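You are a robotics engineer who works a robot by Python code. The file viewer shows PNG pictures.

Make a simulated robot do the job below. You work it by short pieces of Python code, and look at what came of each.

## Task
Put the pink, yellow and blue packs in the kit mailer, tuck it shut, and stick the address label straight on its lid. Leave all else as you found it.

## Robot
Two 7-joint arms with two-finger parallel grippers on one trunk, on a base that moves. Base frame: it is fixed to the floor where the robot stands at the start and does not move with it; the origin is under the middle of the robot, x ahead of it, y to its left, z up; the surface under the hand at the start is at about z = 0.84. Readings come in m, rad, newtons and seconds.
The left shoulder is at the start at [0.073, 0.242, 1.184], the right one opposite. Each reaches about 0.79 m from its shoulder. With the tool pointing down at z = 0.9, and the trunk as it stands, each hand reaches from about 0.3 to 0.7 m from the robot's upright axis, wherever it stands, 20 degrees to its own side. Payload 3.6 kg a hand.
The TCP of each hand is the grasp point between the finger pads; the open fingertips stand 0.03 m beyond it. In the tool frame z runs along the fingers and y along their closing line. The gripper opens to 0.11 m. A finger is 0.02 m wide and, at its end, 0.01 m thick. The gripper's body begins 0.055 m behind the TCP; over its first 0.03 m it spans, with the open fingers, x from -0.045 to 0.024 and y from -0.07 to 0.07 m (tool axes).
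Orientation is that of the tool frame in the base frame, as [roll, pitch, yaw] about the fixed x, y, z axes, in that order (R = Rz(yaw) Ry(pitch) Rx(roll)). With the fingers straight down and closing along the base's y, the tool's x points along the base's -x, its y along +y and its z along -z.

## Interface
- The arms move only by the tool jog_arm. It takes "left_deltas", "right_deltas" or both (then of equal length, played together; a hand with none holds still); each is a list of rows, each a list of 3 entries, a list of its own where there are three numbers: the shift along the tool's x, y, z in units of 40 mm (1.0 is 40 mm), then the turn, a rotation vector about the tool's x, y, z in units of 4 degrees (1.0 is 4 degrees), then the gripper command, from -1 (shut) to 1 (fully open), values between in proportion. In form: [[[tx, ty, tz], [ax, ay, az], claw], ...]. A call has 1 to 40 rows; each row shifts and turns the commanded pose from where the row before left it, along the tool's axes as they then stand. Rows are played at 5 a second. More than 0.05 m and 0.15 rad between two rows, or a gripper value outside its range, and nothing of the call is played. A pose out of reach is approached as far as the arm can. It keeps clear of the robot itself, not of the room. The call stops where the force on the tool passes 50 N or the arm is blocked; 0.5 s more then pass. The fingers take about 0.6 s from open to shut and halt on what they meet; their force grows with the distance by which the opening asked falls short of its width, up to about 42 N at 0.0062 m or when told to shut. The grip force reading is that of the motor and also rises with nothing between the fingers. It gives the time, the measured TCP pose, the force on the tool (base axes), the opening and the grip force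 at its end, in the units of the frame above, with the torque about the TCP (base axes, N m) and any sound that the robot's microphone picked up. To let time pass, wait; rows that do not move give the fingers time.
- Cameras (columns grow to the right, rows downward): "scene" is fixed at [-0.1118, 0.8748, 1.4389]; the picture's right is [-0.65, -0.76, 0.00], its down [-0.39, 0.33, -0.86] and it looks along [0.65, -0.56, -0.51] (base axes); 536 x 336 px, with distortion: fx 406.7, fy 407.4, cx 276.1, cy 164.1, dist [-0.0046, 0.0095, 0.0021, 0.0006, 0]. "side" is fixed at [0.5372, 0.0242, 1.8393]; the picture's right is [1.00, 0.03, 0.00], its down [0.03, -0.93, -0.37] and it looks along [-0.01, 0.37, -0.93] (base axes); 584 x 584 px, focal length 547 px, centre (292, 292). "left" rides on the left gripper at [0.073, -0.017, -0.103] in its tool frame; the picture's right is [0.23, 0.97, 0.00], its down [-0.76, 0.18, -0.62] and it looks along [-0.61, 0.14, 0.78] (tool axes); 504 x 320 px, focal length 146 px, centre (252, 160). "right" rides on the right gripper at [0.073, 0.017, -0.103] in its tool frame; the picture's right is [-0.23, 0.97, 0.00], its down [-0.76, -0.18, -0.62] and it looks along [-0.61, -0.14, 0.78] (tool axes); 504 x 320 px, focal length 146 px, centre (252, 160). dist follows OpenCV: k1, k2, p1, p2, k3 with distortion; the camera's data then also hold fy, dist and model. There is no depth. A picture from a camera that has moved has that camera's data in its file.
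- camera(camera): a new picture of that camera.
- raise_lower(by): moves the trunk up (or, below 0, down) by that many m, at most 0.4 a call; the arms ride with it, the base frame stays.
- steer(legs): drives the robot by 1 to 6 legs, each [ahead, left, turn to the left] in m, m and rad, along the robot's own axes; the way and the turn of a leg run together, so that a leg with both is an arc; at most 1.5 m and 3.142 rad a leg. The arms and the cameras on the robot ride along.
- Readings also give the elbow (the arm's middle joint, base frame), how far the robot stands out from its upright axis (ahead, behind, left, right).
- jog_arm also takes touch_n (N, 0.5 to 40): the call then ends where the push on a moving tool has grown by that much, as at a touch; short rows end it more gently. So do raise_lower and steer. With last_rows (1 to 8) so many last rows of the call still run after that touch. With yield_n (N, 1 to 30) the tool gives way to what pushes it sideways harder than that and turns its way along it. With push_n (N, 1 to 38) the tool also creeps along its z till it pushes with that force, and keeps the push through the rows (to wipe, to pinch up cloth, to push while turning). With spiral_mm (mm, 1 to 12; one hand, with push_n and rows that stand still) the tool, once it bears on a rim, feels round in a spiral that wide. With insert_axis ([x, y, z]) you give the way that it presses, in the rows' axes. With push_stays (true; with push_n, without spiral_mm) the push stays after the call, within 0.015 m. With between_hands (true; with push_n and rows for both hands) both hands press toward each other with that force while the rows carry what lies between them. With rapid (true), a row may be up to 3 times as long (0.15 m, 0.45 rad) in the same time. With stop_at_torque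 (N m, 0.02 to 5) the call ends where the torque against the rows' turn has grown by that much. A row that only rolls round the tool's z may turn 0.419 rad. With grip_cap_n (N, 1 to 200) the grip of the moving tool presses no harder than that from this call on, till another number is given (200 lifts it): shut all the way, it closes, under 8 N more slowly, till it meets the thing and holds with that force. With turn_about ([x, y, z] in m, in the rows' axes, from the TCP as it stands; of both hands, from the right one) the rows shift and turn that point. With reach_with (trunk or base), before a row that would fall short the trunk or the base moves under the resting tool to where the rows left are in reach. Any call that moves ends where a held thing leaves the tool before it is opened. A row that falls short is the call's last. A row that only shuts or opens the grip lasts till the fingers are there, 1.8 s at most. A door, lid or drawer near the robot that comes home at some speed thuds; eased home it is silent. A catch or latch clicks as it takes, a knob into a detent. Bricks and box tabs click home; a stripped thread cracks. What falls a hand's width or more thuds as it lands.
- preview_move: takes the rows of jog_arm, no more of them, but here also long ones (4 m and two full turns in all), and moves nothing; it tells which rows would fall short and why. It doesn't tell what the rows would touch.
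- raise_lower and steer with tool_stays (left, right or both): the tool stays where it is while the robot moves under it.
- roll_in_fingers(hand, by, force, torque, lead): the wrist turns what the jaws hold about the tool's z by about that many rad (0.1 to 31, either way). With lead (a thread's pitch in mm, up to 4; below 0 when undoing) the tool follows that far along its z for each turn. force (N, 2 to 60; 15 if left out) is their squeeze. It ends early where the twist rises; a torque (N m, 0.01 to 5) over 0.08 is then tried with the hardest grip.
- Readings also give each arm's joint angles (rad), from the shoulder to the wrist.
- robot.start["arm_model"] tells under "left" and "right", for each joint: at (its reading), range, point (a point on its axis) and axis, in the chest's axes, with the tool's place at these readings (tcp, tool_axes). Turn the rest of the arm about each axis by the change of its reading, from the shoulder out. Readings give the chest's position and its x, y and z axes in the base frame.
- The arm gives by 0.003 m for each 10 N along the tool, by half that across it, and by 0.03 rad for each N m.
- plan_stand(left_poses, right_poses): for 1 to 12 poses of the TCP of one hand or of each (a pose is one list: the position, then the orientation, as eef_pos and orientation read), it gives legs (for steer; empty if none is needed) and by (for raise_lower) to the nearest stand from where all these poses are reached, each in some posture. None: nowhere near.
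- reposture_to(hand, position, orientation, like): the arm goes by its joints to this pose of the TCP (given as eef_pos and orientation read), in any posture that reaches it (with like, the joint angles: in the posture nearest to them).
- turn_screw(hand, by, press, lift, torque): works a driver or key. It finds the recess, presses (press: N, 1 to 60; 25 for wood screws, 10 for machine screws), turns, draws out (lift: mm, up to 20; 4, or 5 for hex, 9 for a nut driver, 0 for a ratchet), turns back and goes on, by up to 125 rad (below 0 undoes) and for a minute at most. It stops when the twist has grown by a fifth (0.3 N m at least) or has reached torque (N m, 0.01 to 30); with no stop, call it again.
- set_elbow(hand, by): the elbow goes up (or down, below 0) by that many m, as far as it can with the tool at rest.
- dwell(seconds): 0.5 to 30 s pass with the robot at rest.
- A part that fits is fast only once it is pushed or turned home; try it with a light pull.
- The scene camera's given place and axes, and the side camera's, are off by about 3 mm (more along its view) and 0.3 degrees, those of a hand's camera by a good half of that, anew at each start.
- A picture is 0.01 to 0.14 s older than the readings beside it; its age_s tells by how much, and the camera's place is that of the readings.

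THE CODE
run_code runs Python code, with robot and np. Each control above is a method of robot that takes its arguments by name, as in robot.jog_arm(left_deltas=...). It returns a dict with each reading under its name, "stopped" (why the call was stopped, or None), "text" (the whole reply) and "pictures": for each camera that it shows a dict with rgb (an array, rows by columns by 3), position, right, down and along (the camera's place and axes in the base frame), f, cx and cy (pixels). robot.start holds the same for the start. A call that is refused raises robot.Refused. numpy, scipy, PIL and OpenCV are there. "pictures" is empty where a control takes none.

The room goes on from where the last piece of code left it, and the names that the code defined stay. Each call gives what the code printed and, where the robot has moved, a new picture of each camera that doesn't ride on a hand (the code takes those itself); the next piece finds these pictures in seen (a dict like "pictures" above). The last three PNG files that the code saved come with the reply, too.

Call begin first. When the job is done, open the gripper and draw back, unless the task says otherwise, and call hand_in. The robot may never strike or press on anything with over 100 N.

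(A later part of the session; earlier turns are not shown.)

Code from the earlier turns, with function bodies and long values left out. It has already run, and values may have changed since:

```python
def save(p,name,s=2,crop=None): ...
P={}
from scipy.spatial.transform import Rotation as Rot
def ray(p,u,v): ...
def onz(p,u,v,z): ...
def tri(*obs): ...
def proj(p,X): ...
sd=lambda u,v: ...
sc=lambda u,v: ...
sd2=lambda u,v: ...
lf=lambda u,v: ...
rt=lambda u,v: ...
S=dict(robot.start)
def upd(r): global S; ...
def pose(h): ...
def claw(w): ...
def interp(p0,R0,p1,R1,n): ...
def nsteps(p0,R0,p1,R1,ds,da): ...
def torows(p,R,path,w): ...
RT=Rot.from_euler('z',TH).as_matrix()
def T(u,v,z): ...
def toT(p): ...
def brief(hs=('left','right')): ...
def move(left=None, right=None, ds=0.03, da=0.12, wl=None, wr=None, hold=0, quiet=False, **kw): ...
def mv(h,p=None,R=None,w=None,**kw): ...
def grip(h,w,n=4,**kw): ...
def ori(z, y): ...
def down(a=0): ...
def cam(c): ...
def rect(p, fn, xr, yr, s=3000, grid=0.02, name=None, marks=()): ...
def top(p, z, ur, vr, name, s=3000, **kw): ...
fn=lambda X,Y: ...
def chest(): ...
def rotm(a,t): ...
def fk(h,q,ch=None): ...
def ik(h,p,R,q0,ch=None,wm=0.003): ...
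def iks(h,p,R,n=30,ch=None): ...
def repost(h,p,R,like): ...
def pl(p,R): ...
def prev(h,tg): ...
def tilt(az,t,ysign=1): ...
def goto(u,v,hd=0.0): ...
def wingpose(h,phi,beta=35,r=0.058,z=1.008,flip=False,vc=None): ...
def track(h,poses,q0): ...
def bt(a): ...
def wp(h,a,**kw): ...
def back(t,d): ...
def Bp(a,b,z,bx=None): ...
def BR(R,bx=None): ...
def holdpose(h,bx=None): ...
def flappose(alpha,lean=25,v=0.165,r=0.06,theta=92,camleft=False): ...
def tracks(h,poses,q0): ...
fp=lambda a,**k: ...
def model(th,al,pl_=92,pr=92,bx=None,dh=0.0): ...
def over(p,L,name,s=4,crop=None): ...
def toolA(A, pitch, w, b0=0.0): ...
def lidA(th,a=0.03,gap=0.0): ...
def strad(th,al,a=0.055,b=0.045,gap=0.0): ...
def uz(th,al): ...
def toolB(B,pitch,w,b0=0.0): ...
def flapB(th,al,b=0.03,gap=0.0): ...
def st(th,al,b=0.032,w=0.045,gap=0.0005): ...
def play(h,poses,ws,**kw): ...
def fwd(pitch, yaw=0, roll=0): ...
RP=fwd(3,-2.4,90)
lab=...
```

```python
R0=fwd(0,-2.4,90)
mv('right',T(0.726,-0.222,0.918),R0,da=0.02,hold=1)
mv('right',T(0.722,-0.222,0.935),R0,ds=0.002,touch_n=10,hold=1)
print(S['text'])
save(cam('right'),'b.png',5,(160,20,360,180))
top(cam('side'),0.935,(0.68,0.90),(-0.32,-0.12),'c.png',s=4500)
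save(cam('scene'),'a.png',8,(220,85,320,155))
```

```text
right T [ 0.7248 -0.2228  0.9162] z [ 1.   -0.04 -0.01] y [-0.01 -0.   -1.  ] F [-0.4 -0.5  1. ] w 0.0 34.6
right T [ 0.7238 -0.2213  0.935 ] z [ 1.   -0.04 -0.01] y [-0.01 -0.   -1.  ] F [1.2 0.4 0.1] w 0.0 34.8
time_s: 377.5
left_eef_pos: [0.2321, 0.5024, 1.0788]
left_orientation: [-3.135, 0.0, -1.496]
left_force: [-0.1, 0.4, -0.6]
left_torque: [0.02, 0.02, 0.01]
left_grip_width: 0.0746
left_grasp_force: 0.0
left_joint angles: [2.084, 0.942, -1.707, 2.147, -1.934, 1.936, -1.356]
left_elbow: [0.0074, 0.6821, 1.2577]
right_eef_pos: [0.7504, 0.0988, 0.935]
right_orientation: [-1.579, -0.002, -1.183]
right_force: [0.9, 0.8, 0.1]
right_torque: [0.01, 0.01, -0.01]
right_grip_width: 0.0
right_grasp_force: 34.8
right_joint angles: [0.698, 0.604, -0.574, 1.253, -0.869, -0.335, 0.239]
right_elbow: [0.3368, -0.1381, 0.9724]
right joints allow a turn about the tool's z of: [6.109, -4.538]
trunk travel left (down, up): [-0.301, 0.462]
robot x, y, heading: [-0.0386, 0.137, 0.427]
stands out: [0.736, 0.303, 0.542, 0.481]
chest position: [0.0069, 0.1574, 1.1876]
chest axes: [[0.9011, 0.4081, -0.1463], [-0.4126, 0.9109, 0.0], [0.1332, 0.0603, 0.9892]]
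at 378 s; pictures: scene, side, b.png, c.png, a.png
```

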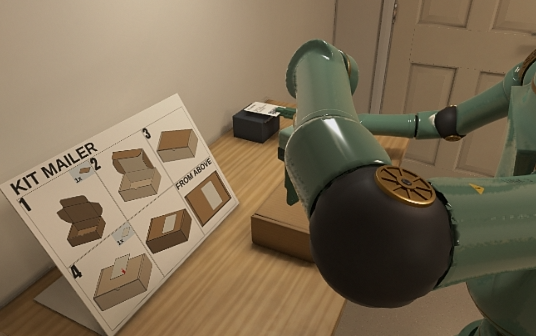

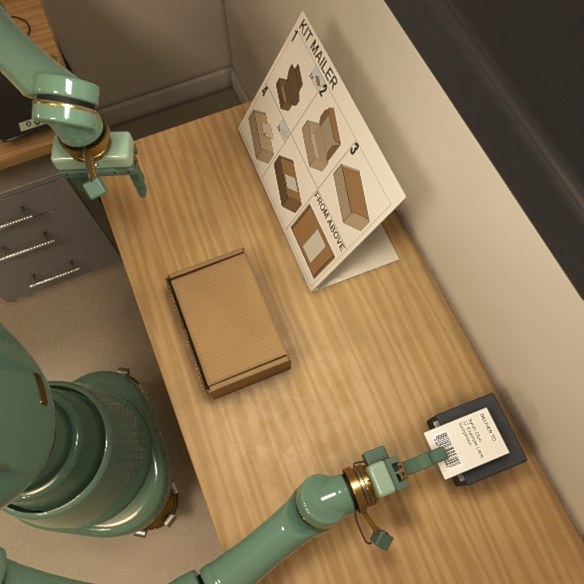

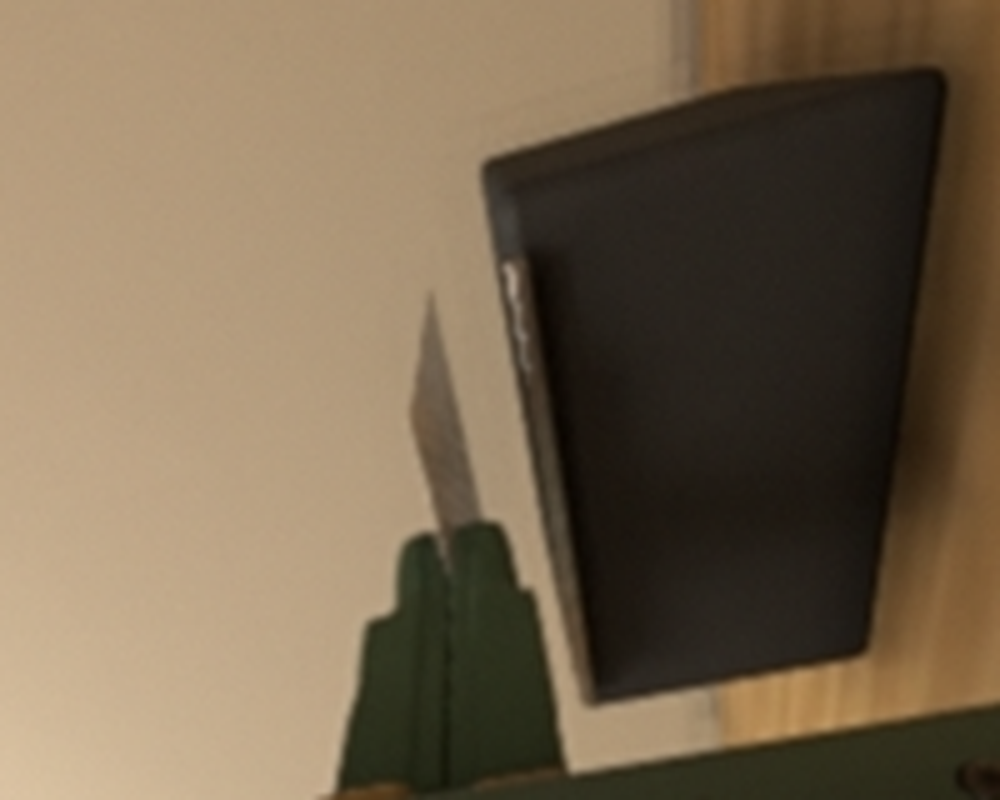

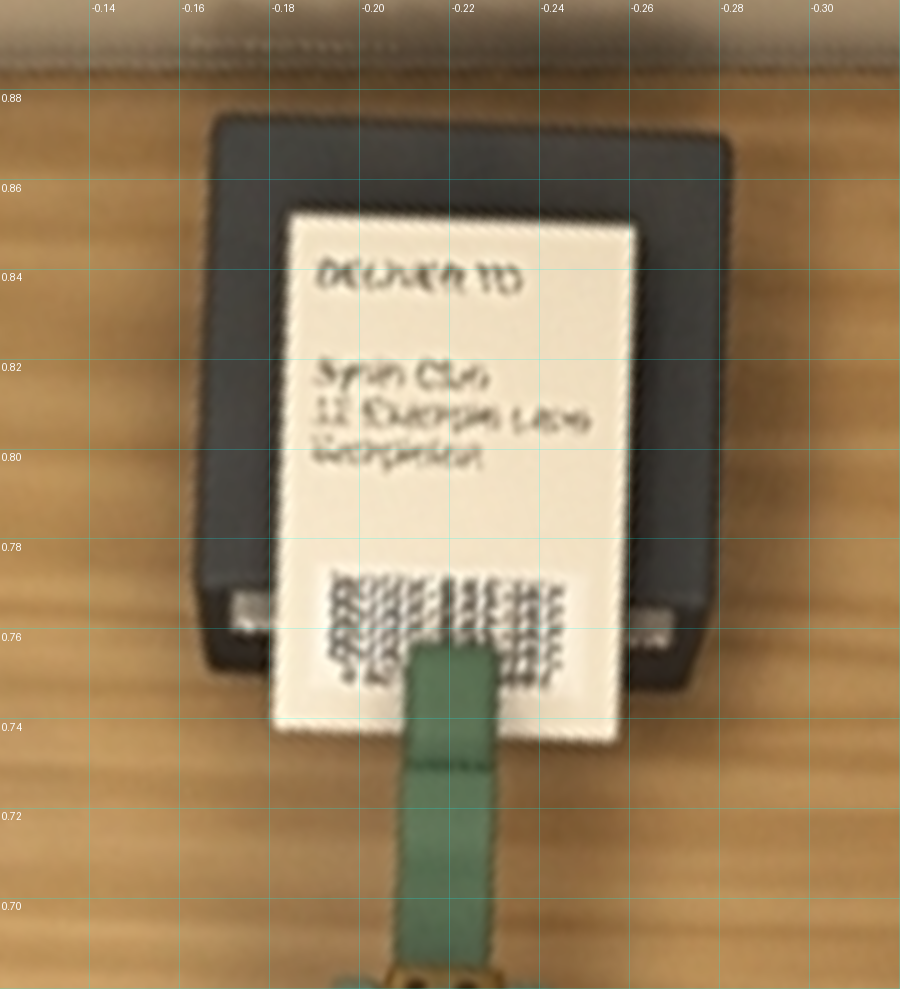

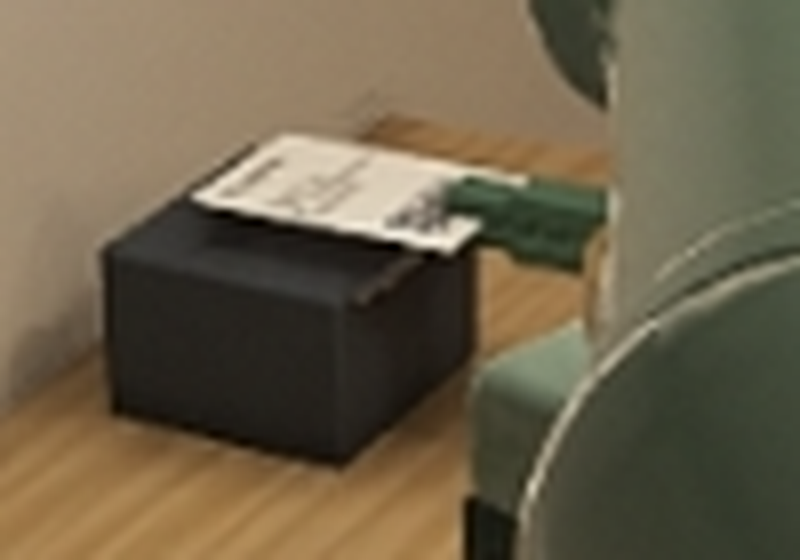

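```python
move(right=[(T(0.70,-0.222,0.98),R0),(T(0.60,-0.18,1.01),fwd(5,0,90))],ds=0.02)
goto(-0.07,0.20); brief()
RL9=fwd(9,-0.6,90)
track('right',[(T(0.48,0.0,1.0),RL9),(T(0.448,0.118,0.99),RL9),(T(0.448,0.118,0.932),RL9),(T(0.40,0.118,0.94),RL9)],S['right_joint angles'])
prev('right',[(T(0.448,0.118,0.99),RL9),(T(0.448,0.118,0.932),RL9),(T(0.40,0.118,0.94),RL9)])
```

```text
right T [ 0.5983 -0.1793  1.0087] z [ 1.   -0.   -0.08] y [-0.08  0.   -1.  ] F [-0.6  0.8  0.3] w 0.0 34.9
base [-0.0749  0.2037  0.    ] -0.14929370694001295 None
left T [0.3275 0.42   1.0802] z [ 0.01 -0.   -1.  ] y [-0.94  0.34 -0.01] F [0.2 0.  0. ] w 0.0746 0.1
right T [ 0.5059 -0.1188  1.0096] z [ 1.    0.   -0.08] y [-0.08 -0.   -1.  ] F [-0.1 -0.4 -0.2] w 0.0 34.9
[ 0.49  0.6  -0.65  2.16 -0.04 -1.24 -0.22] e 0.0000 m 0.36 [ 0.11 -0.2   0.94]
[ 0.55  0.32 -0.92  2.1  -0.2  -1.52 -0.11] e 0.0000 m 0.41 [ 0.13 -0.12  0.91]
[ 0.49  0.35 -0.97  1.98 -0.37 -1.38  0.  ] e 0.0000 m 0.54 [ 0.11 -0.12  0.91]
[ 0.34  0.34 -0.95  2.13 -0.44 -1.42 -0.07] e 0.0000 m 0.39 [ 0.07 -0.12  0.89]
every row is in reach
at 381 s; pictures: scene, side
```

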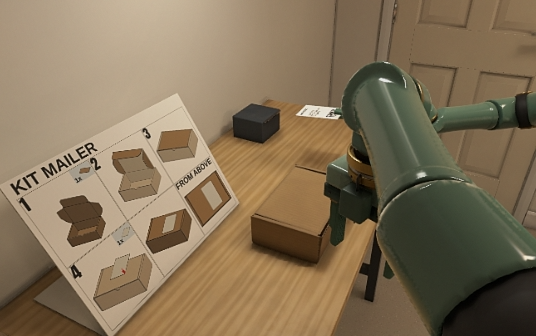

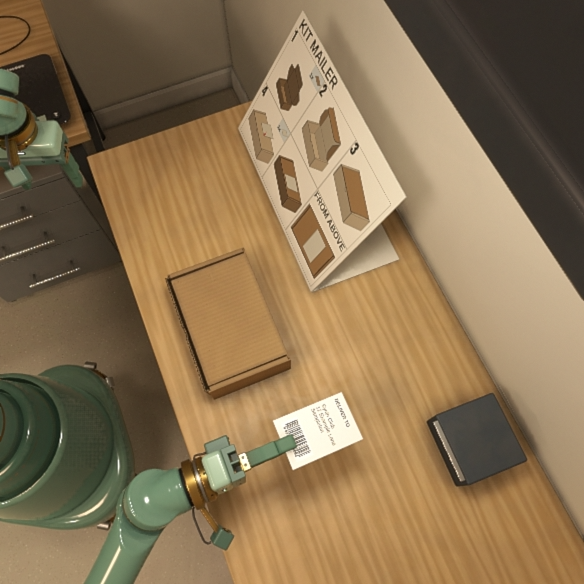

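```python
def labpose(ufar,v,zfar,pitch,yaw):
    R=fwd(pitch,yaw,90); return T(ufar,v,zfar)-R[:,2]*0.128,R
move(right=[labpose(0.575,0.0,0.985,7,-0.6),labpose(0.575,0.117,0.975,7,-0.6),labpose(0.575,0.117,0.935,7,-0.6)],ds=0.02,hold=2)
top(cam('side'),0.911,(0.40,0.64),(-0.02,0.30),'a.png')
top(P['side'],0.942,(0.40,0.64),(-0.02,0.30),'b.png')
save(cam('right'),'c.png',2.5)
```

```text
right T [0.4494 0.1147 0.9495] z [ 0.99 -0.01 -0.12] y [-0.12  0.   -0.99] F [-0.3 -0.2 -0.3] w 0.0 34.9
at 385 s; pictures: scene, side, a.png, b.png, c.png
```

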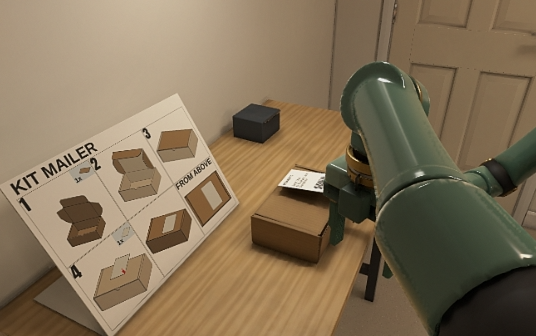

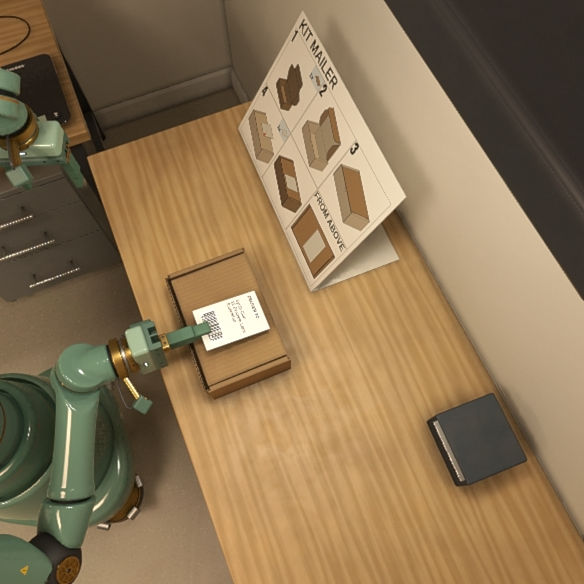

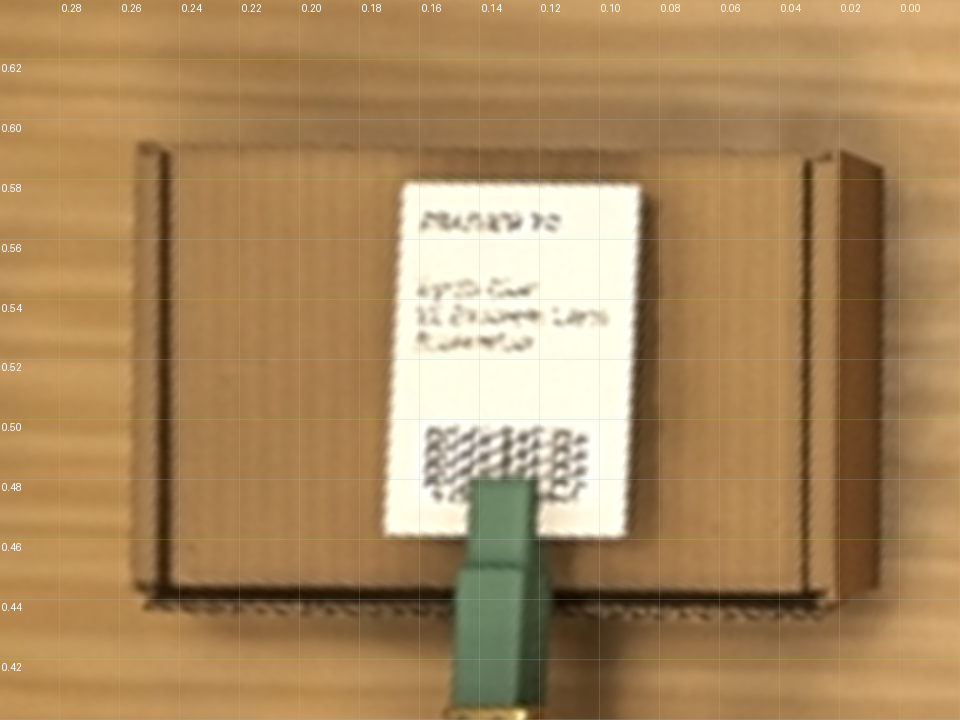

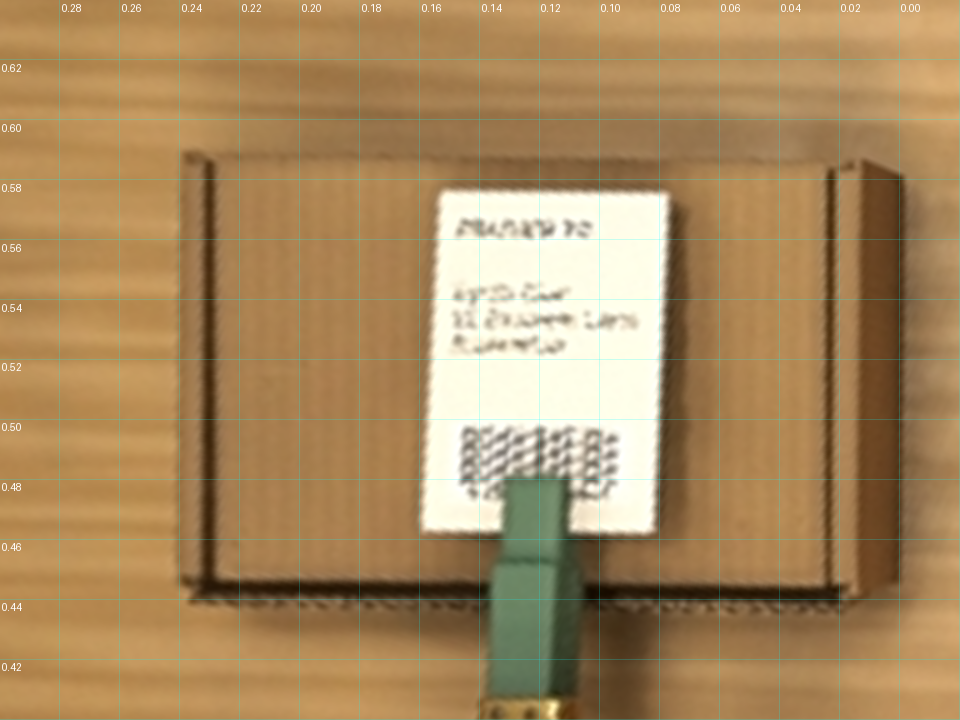

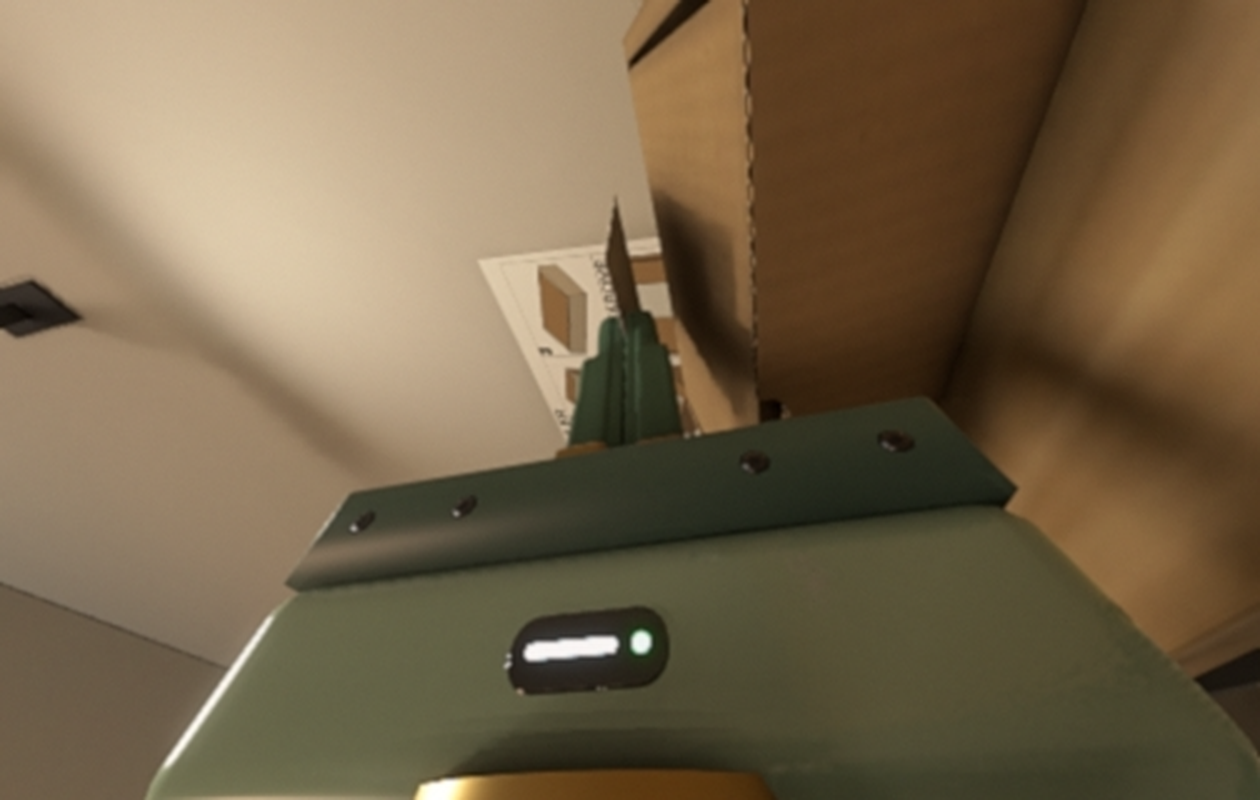

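```python
RPR=fwd(62,0,0)
def presspose(u,v,z,R=RPR):
    # (u,v,z): lowest edge of the fingertips
    return T(u,v,z)+R[:,0]*0.009-R[:,2]*0.03,R
q=track('left',[(T(0.45,0.33,1.08),down(130)),presspose(0.566,0.25,1.0),presspose(0.566,0.1175,0.96),presspose(0.566,0.1175,0.914)],S['left_joint angles'])
move(left=[(T(0.45,0.33,1.08),down(130)),presspose(0.566,0.25,1.01),presspose(0.566,0.1175,0.97)],wl=0.036,hold=1)
move(right=labpose(0.5735,0.1185,0.921,7,-0.6),ds=0.004,touch_n=3,hold=1)
save(cam('right'),'a.png',6,(190,20,330,180))
save(cam('left'),'b.png',2.5)
```

```text
[ 2.05  0.48 -1.78  1.54 -1.87  1.86 -0.44] e 0.0000 m 0.79 [0.28 0.56 1.27]
[ 1.94  0.22 -1.87  1.33 -2.15  1.39  0.79] e 0.0000 m 0.62 [0.31 0.48 1.24]
[ 1.79 -0.22 -1.83  0.83 -2.18  1.4   0.75] e 0.0001 m 0.18 [0.3  0.35 1.2 ]
[ 1.69 -0.23 -1.85  0.79 -2.22  1.33  0.79] e 0.0001 m 0.17 [0.3  0.34 1.17]
left T [0.5597 0.117  1.0007] z [ 0.47 -0.   -0.88] y [-0. -1.  0.] F [-0.2 -0.8  1. ] w 0.0358 0.1
right T [0.4471 0.1228 0.9359] z [ 0.99 -0.01 -0.12] y [-0.12  0.01 -0.99] F [ 1.   0.2 -0.3] w 0.0 34.4
at 392 s; pictures: scene, side, a.png, b.png
```

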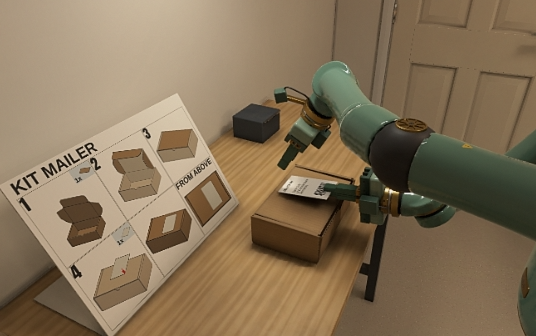

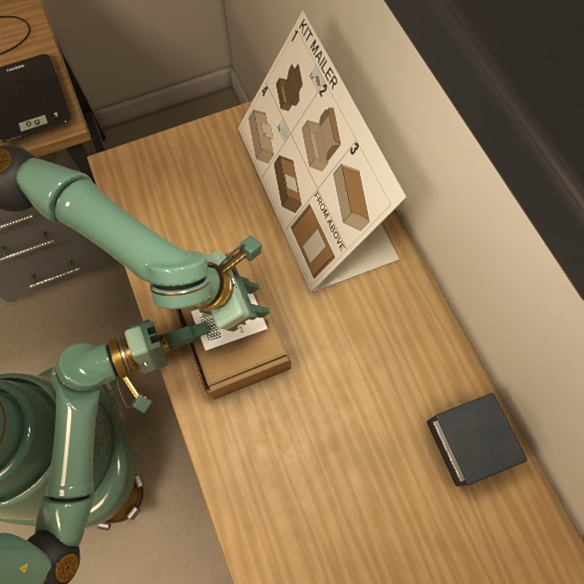

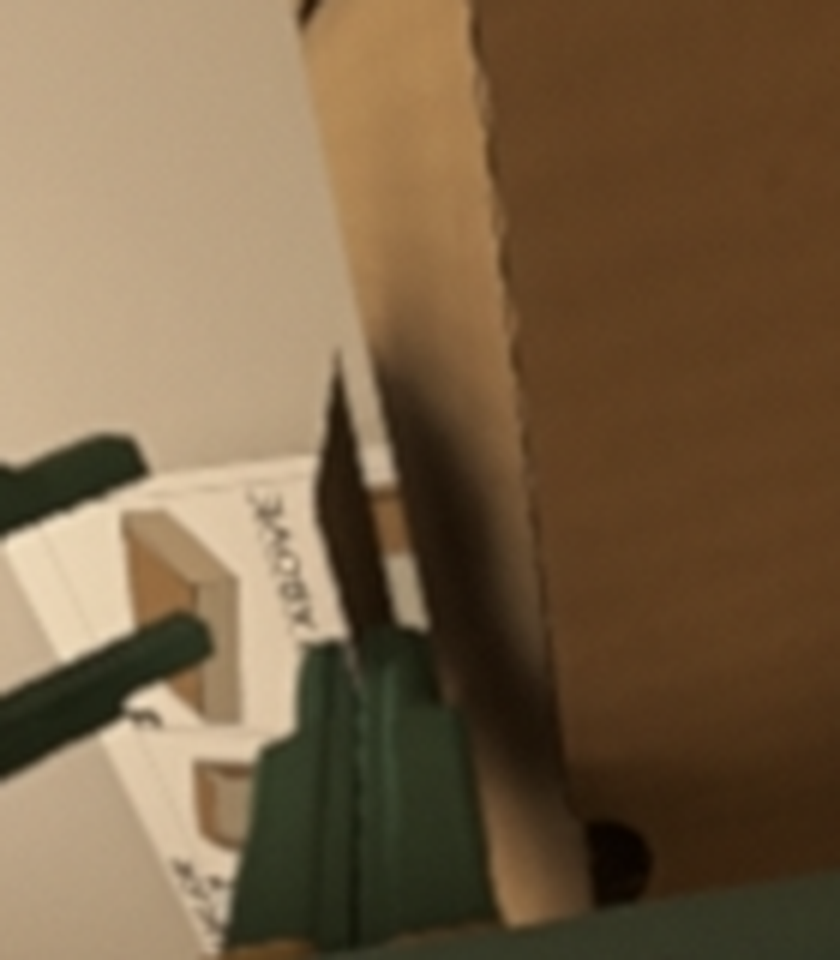

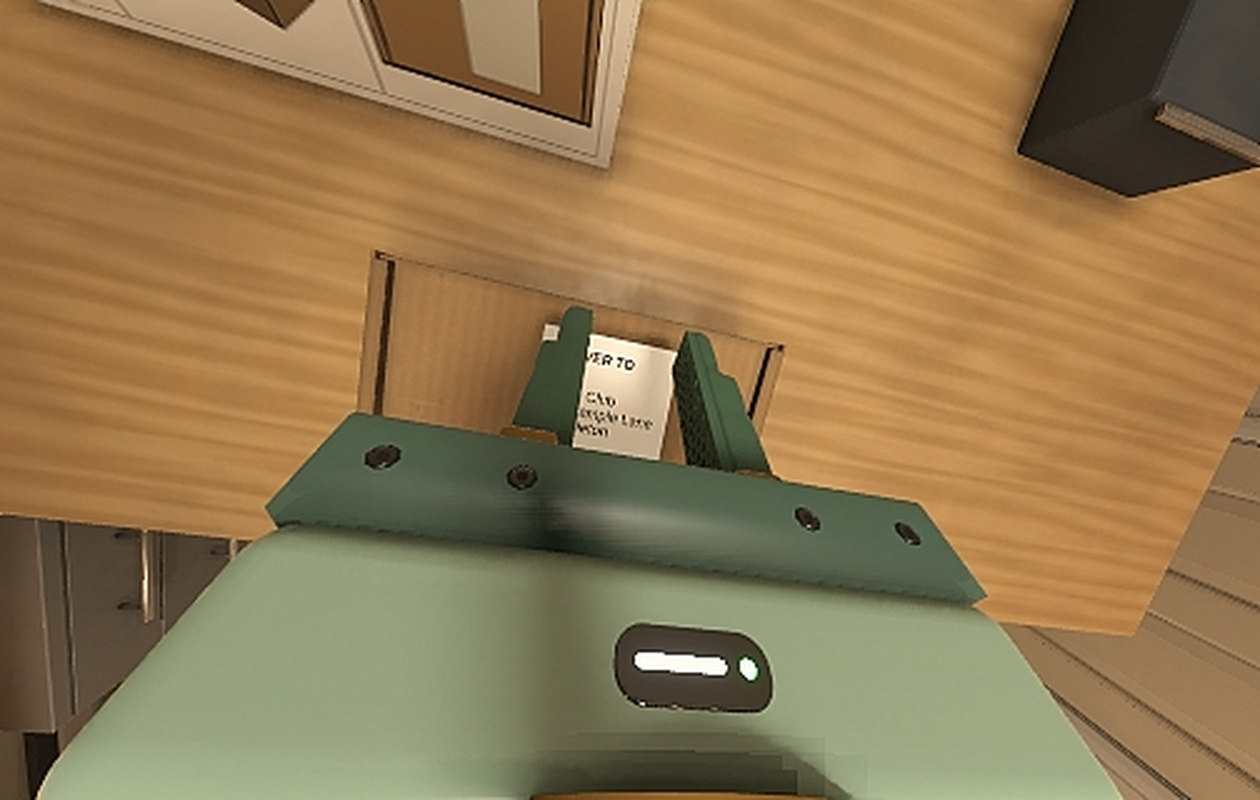

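```python
def rel(h,d,**kw):
    p,R=pose(h); return mv(h,p+T(*d),R,**kw)
rel('right',(0,-0.003,-0.002),ds=0.002,hold=2)
top(cam('left'),0.918,(0.48,0.62),(0.0,0.28),'a.png',s=4000)
p,R=pose('right');print('far edge',toT(p+R[:,2]*0.128), Rot.from_matrix(RT.T@R@fwd(0,0,90).T@RT).as_euler('xyz',degrees=True))
rel('right',(0,0,-0.004),ds=0.001,hold=2,touch_n=2.5)
p,R=pose('right');print('far edge',toT(p+R[:,2]*0.128))
save(cam('right'),'b.png',6,(190,20,330,180))
top(cam('left'),0.914,(0.48,0.62),(0.0,0.28),'c.png',s=4000)
```

```text
right T [0.4476 0.1177 0.9339] z [ 0.99 -0.01 -0.12] y [-0.12  0.   -0.99] F [-0.1 -0.4  0.5] w 0.0 34.8
far edge [0.5746 0.1161 0.9182] [ 0.1732  7.059  -0.7126]
right T [0.4459 0.119  0.9307] z [ 0.99 -0.01 -0.12] y [-0.12  0.   -0.99] F [ 0.1  0.2 -0.3] w 0.0 35.5
far edge [0.5729 0.1174 0.915 ]
at 395 s; pictures: scene, side, a.png, b.png, c.png
```

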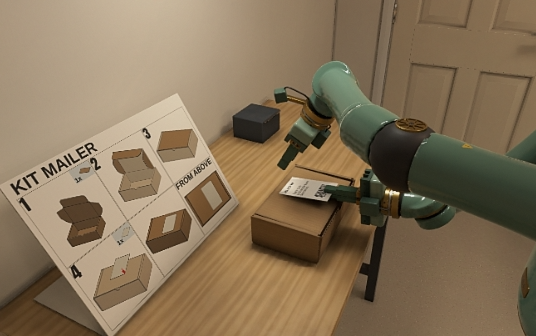

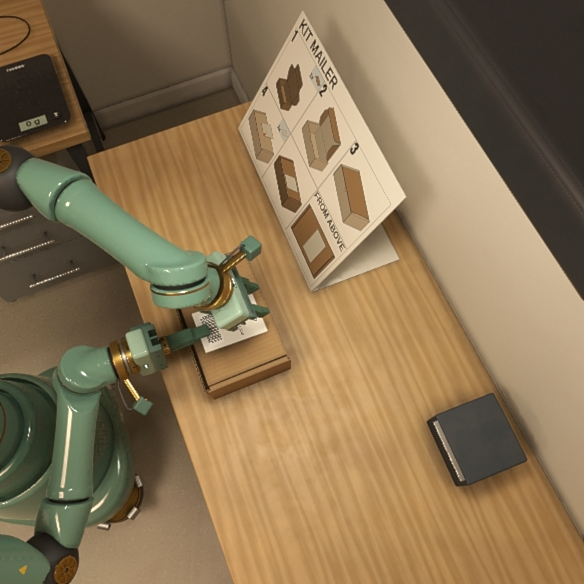

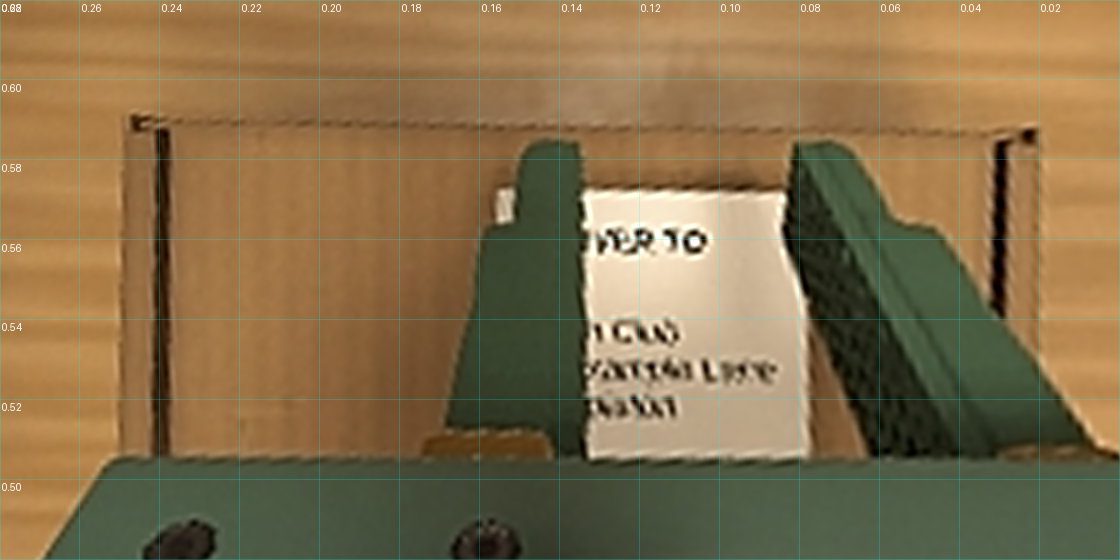

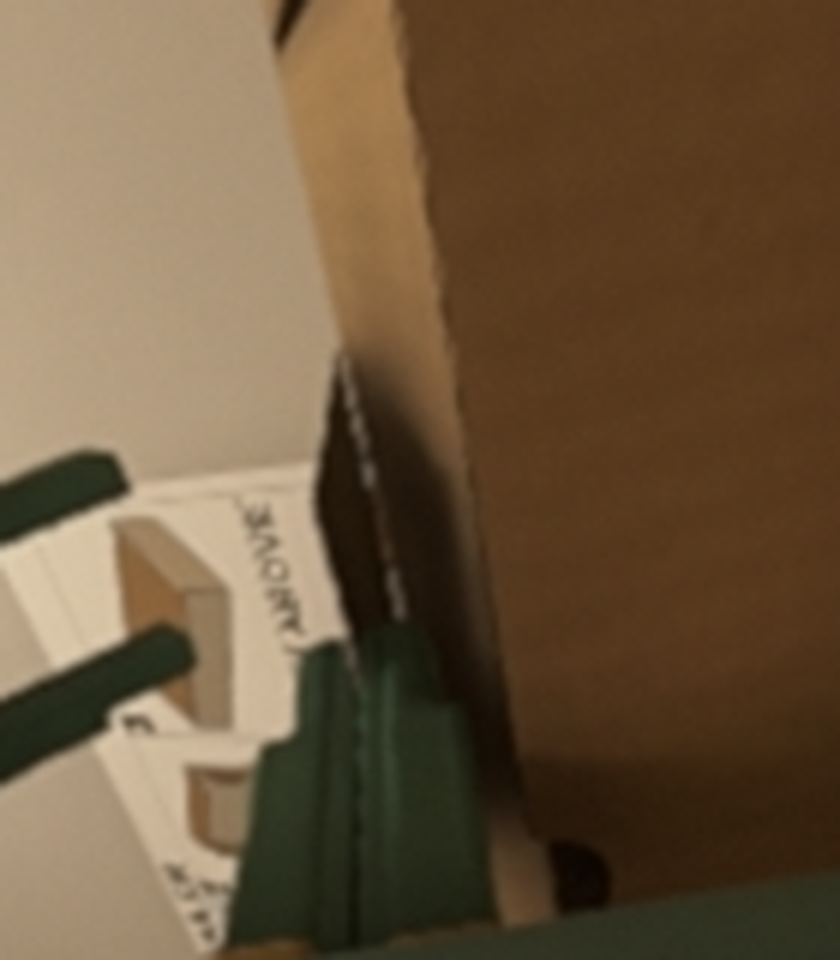

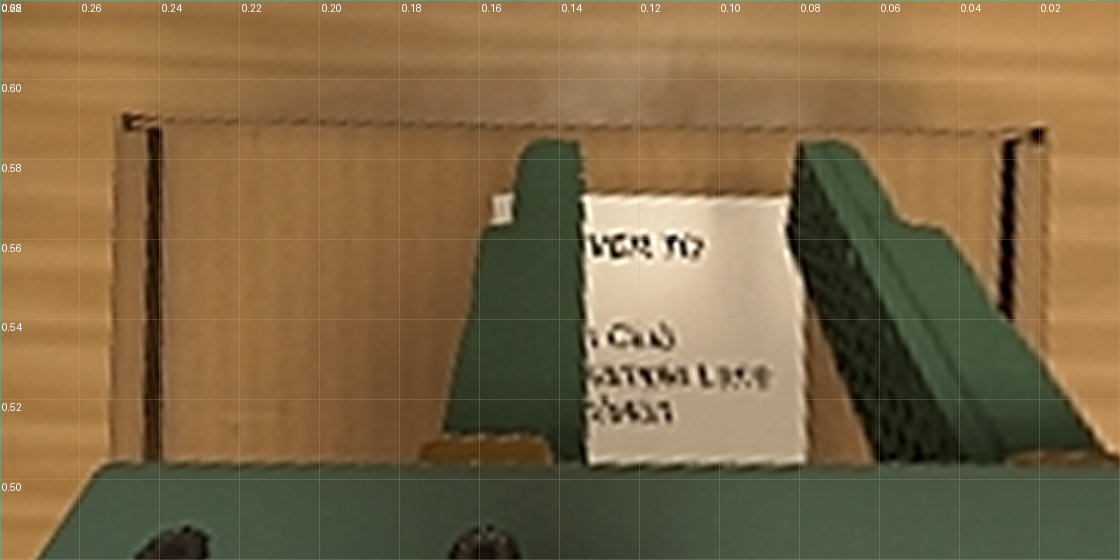

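```python
rel('right',(0.0012,0,-0.002),ds=0.001,hold=2,touch_n=2.5)
p,R=pose('right');print('far edge',toT(p+R[:,2]*0.128))
move(left=presspose(0.5645,0.118,0.925),hold=1,ds=0.015)
move(left=presspose(0.5645,0.118,0.911),ds=0.001,touch_n=2.5)
p,R=pose('left');print('tip',toT(p+R[:,2]*0.03-R[:,0]*0.009))
upd(robot.dwell(seconds=1));brief()
save(cam('right'),'b.png',6,(190,20,330,180))
top(cam('left'),0.914,(0.48,0.62),(0.0,0.28),'c.png',s=4000)
```

```text
right T [0.447  0.1187 0.9298] z [ 0.99 -0.01 -0.12] y [-0.12  0.   -0.99] F [ 0.2 -1.   0.3] w 0.0 34.8
far edge [0.574  0.1171 0.9143]
left T [0.5563 0.1195 0.9562] z [ 0.47 -0.   -0.88] y [-0. -1.  0.] F [ 0.4 -0.2  0.9] w 0.0358 0.0
left T [0.5592 0.1183 0.9468] z [ 0.47  0.   -0.88] y [-0. -1. -0.] F [ 1.3 -0.9  2.3] w 0.0357 0.0
STOPPED stopped in row 13 (left hand): the force on the tool changed by as much as was asked; the commanded pose now lies on the row's line, as far along as the tool got
tip [0.5654 0.1183 0.9161]
left T [0.559  0.1183 0.9468] z [ 0.47  0.   -0.88] y [-0. -1. -0.] F [1.3 0.4 2.6] w 0.0357 0.1
right T [0.4467 0.1188 0.9298] z [ 0.99 -0.01 -0.12] y [-0.12  0.   -0.99] F [-1.   0.2 -1.2] w 0.0 34.7
at 401 s; pictures: scene, side, b.png, c.png
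```

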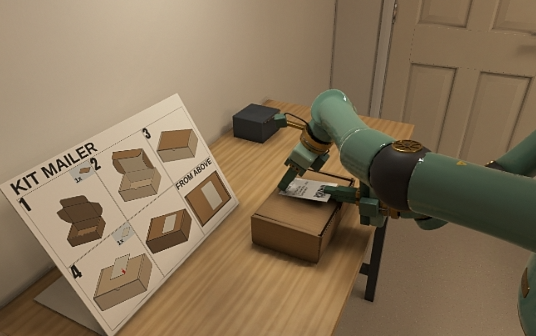

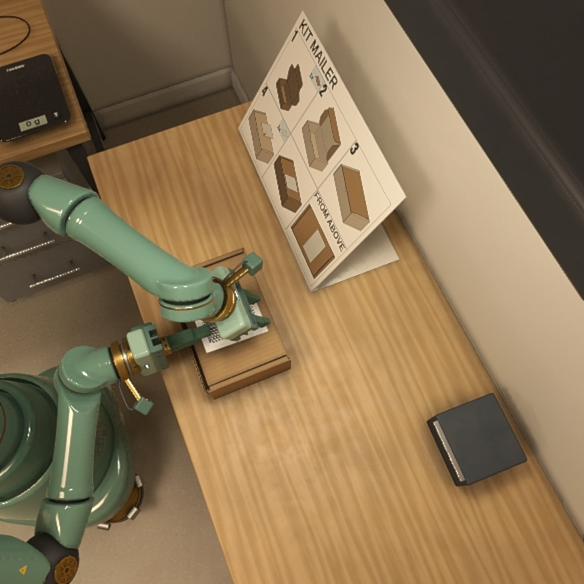

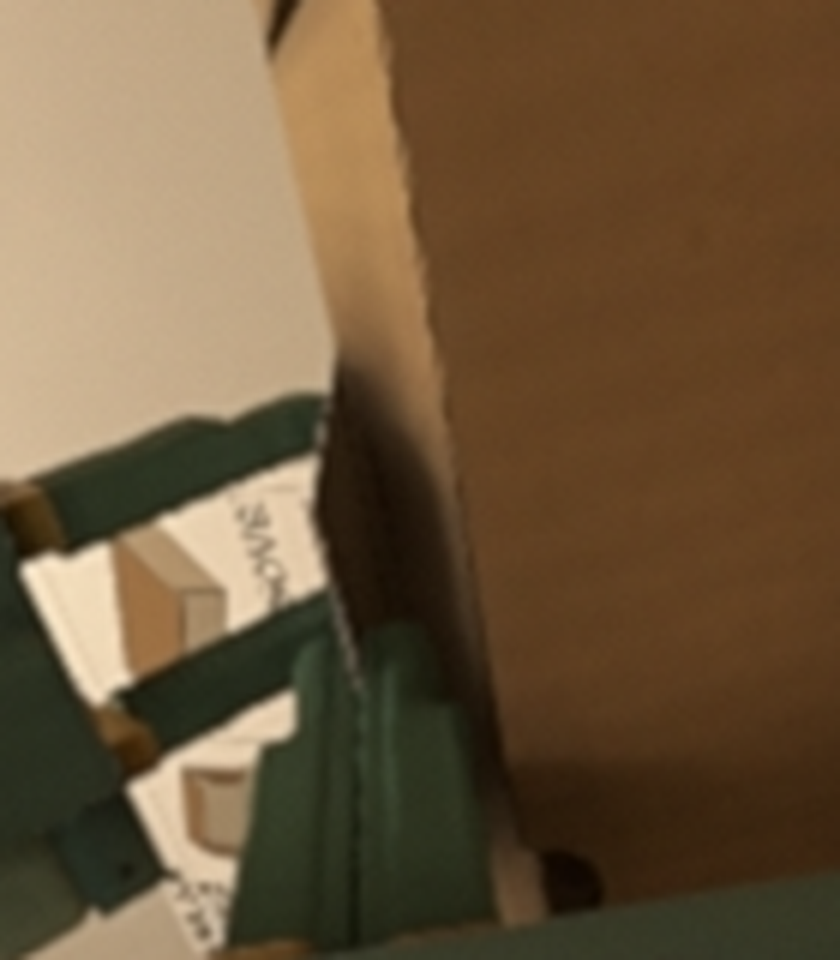

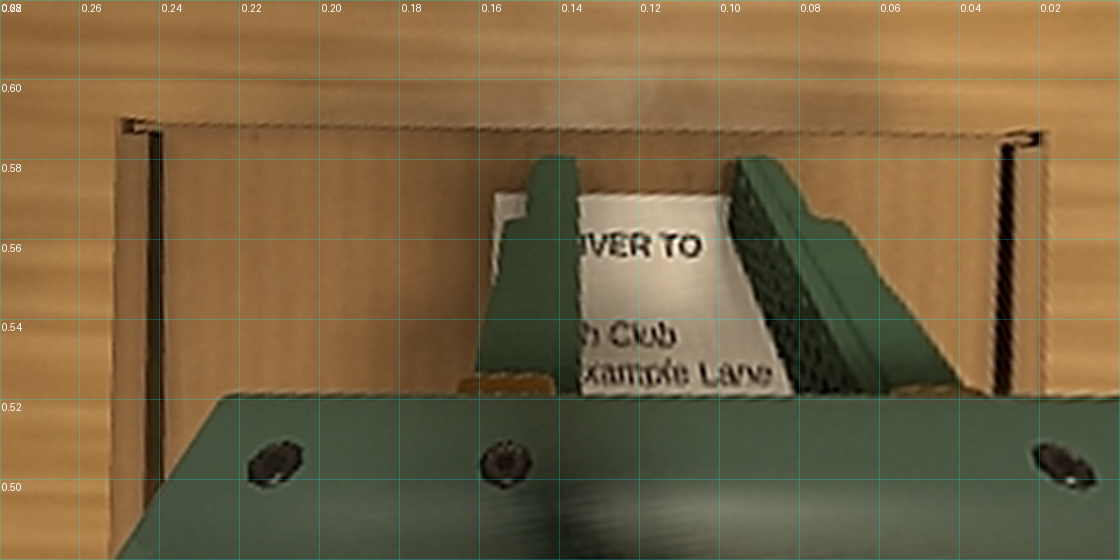

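```python
rel('left',(0,0,-0.0012),hold=2)
p,R=pose('right')
play('right',[(p+[0,0,0.0008],R),(p+[0,0,0.0016],R),(p+[0,0,0.0025],R),(p+[0,0,0.0025],R),(p+[0,0,0.0025],R)],[0.006]*5)
save(cam('right'),'a.png',6,(190,20,330,180))
rel('right',(-0.03,0,0.001),ds=0.002,touch_n=4,hold=2); brief(('left',))
save(cam('right'),'b.png',6,(190,20,330,180))
save(cam('scene'),'c.png',8,(240,130,370,260))
```

```text
left T [0.559  0.1185 0.9467] z [ 0.47 -0.   -0.88] y [-0. -1.  0.] F [ 1.3 -0.7  4.1] w 0.0357 0.1
left T [0.5592 0.1186 0.9461] z [ 0.47  0.   -0.88] y [-0. -1. -0.] F [-0.  -0.8  4. ] w 0.0357 0.1
right T [0.4479 0.118  0.9312] z [ 0.99 -0.01 -0.12] y [-0.12  0.   -0.99] F [-1.2 -0.1 -0.4] w 0.006 0.3
right T [0.4167 0.1202 0.9322] z [ 0.99 -0.01 -0.12] y [-0.12  0.   -0.99] F [ 0.4 -0.3 -0.8] w 0.006 0.1
left T [0.5586 0.1189 0.944 ] z [ 0.47  0.   -0.88] y [-0. -1. -0.] F [-0.2  0.1  1.6] w 0.0358 0.1
at 407 s; pictures: scene, side, a.png, b.png, c.png
```

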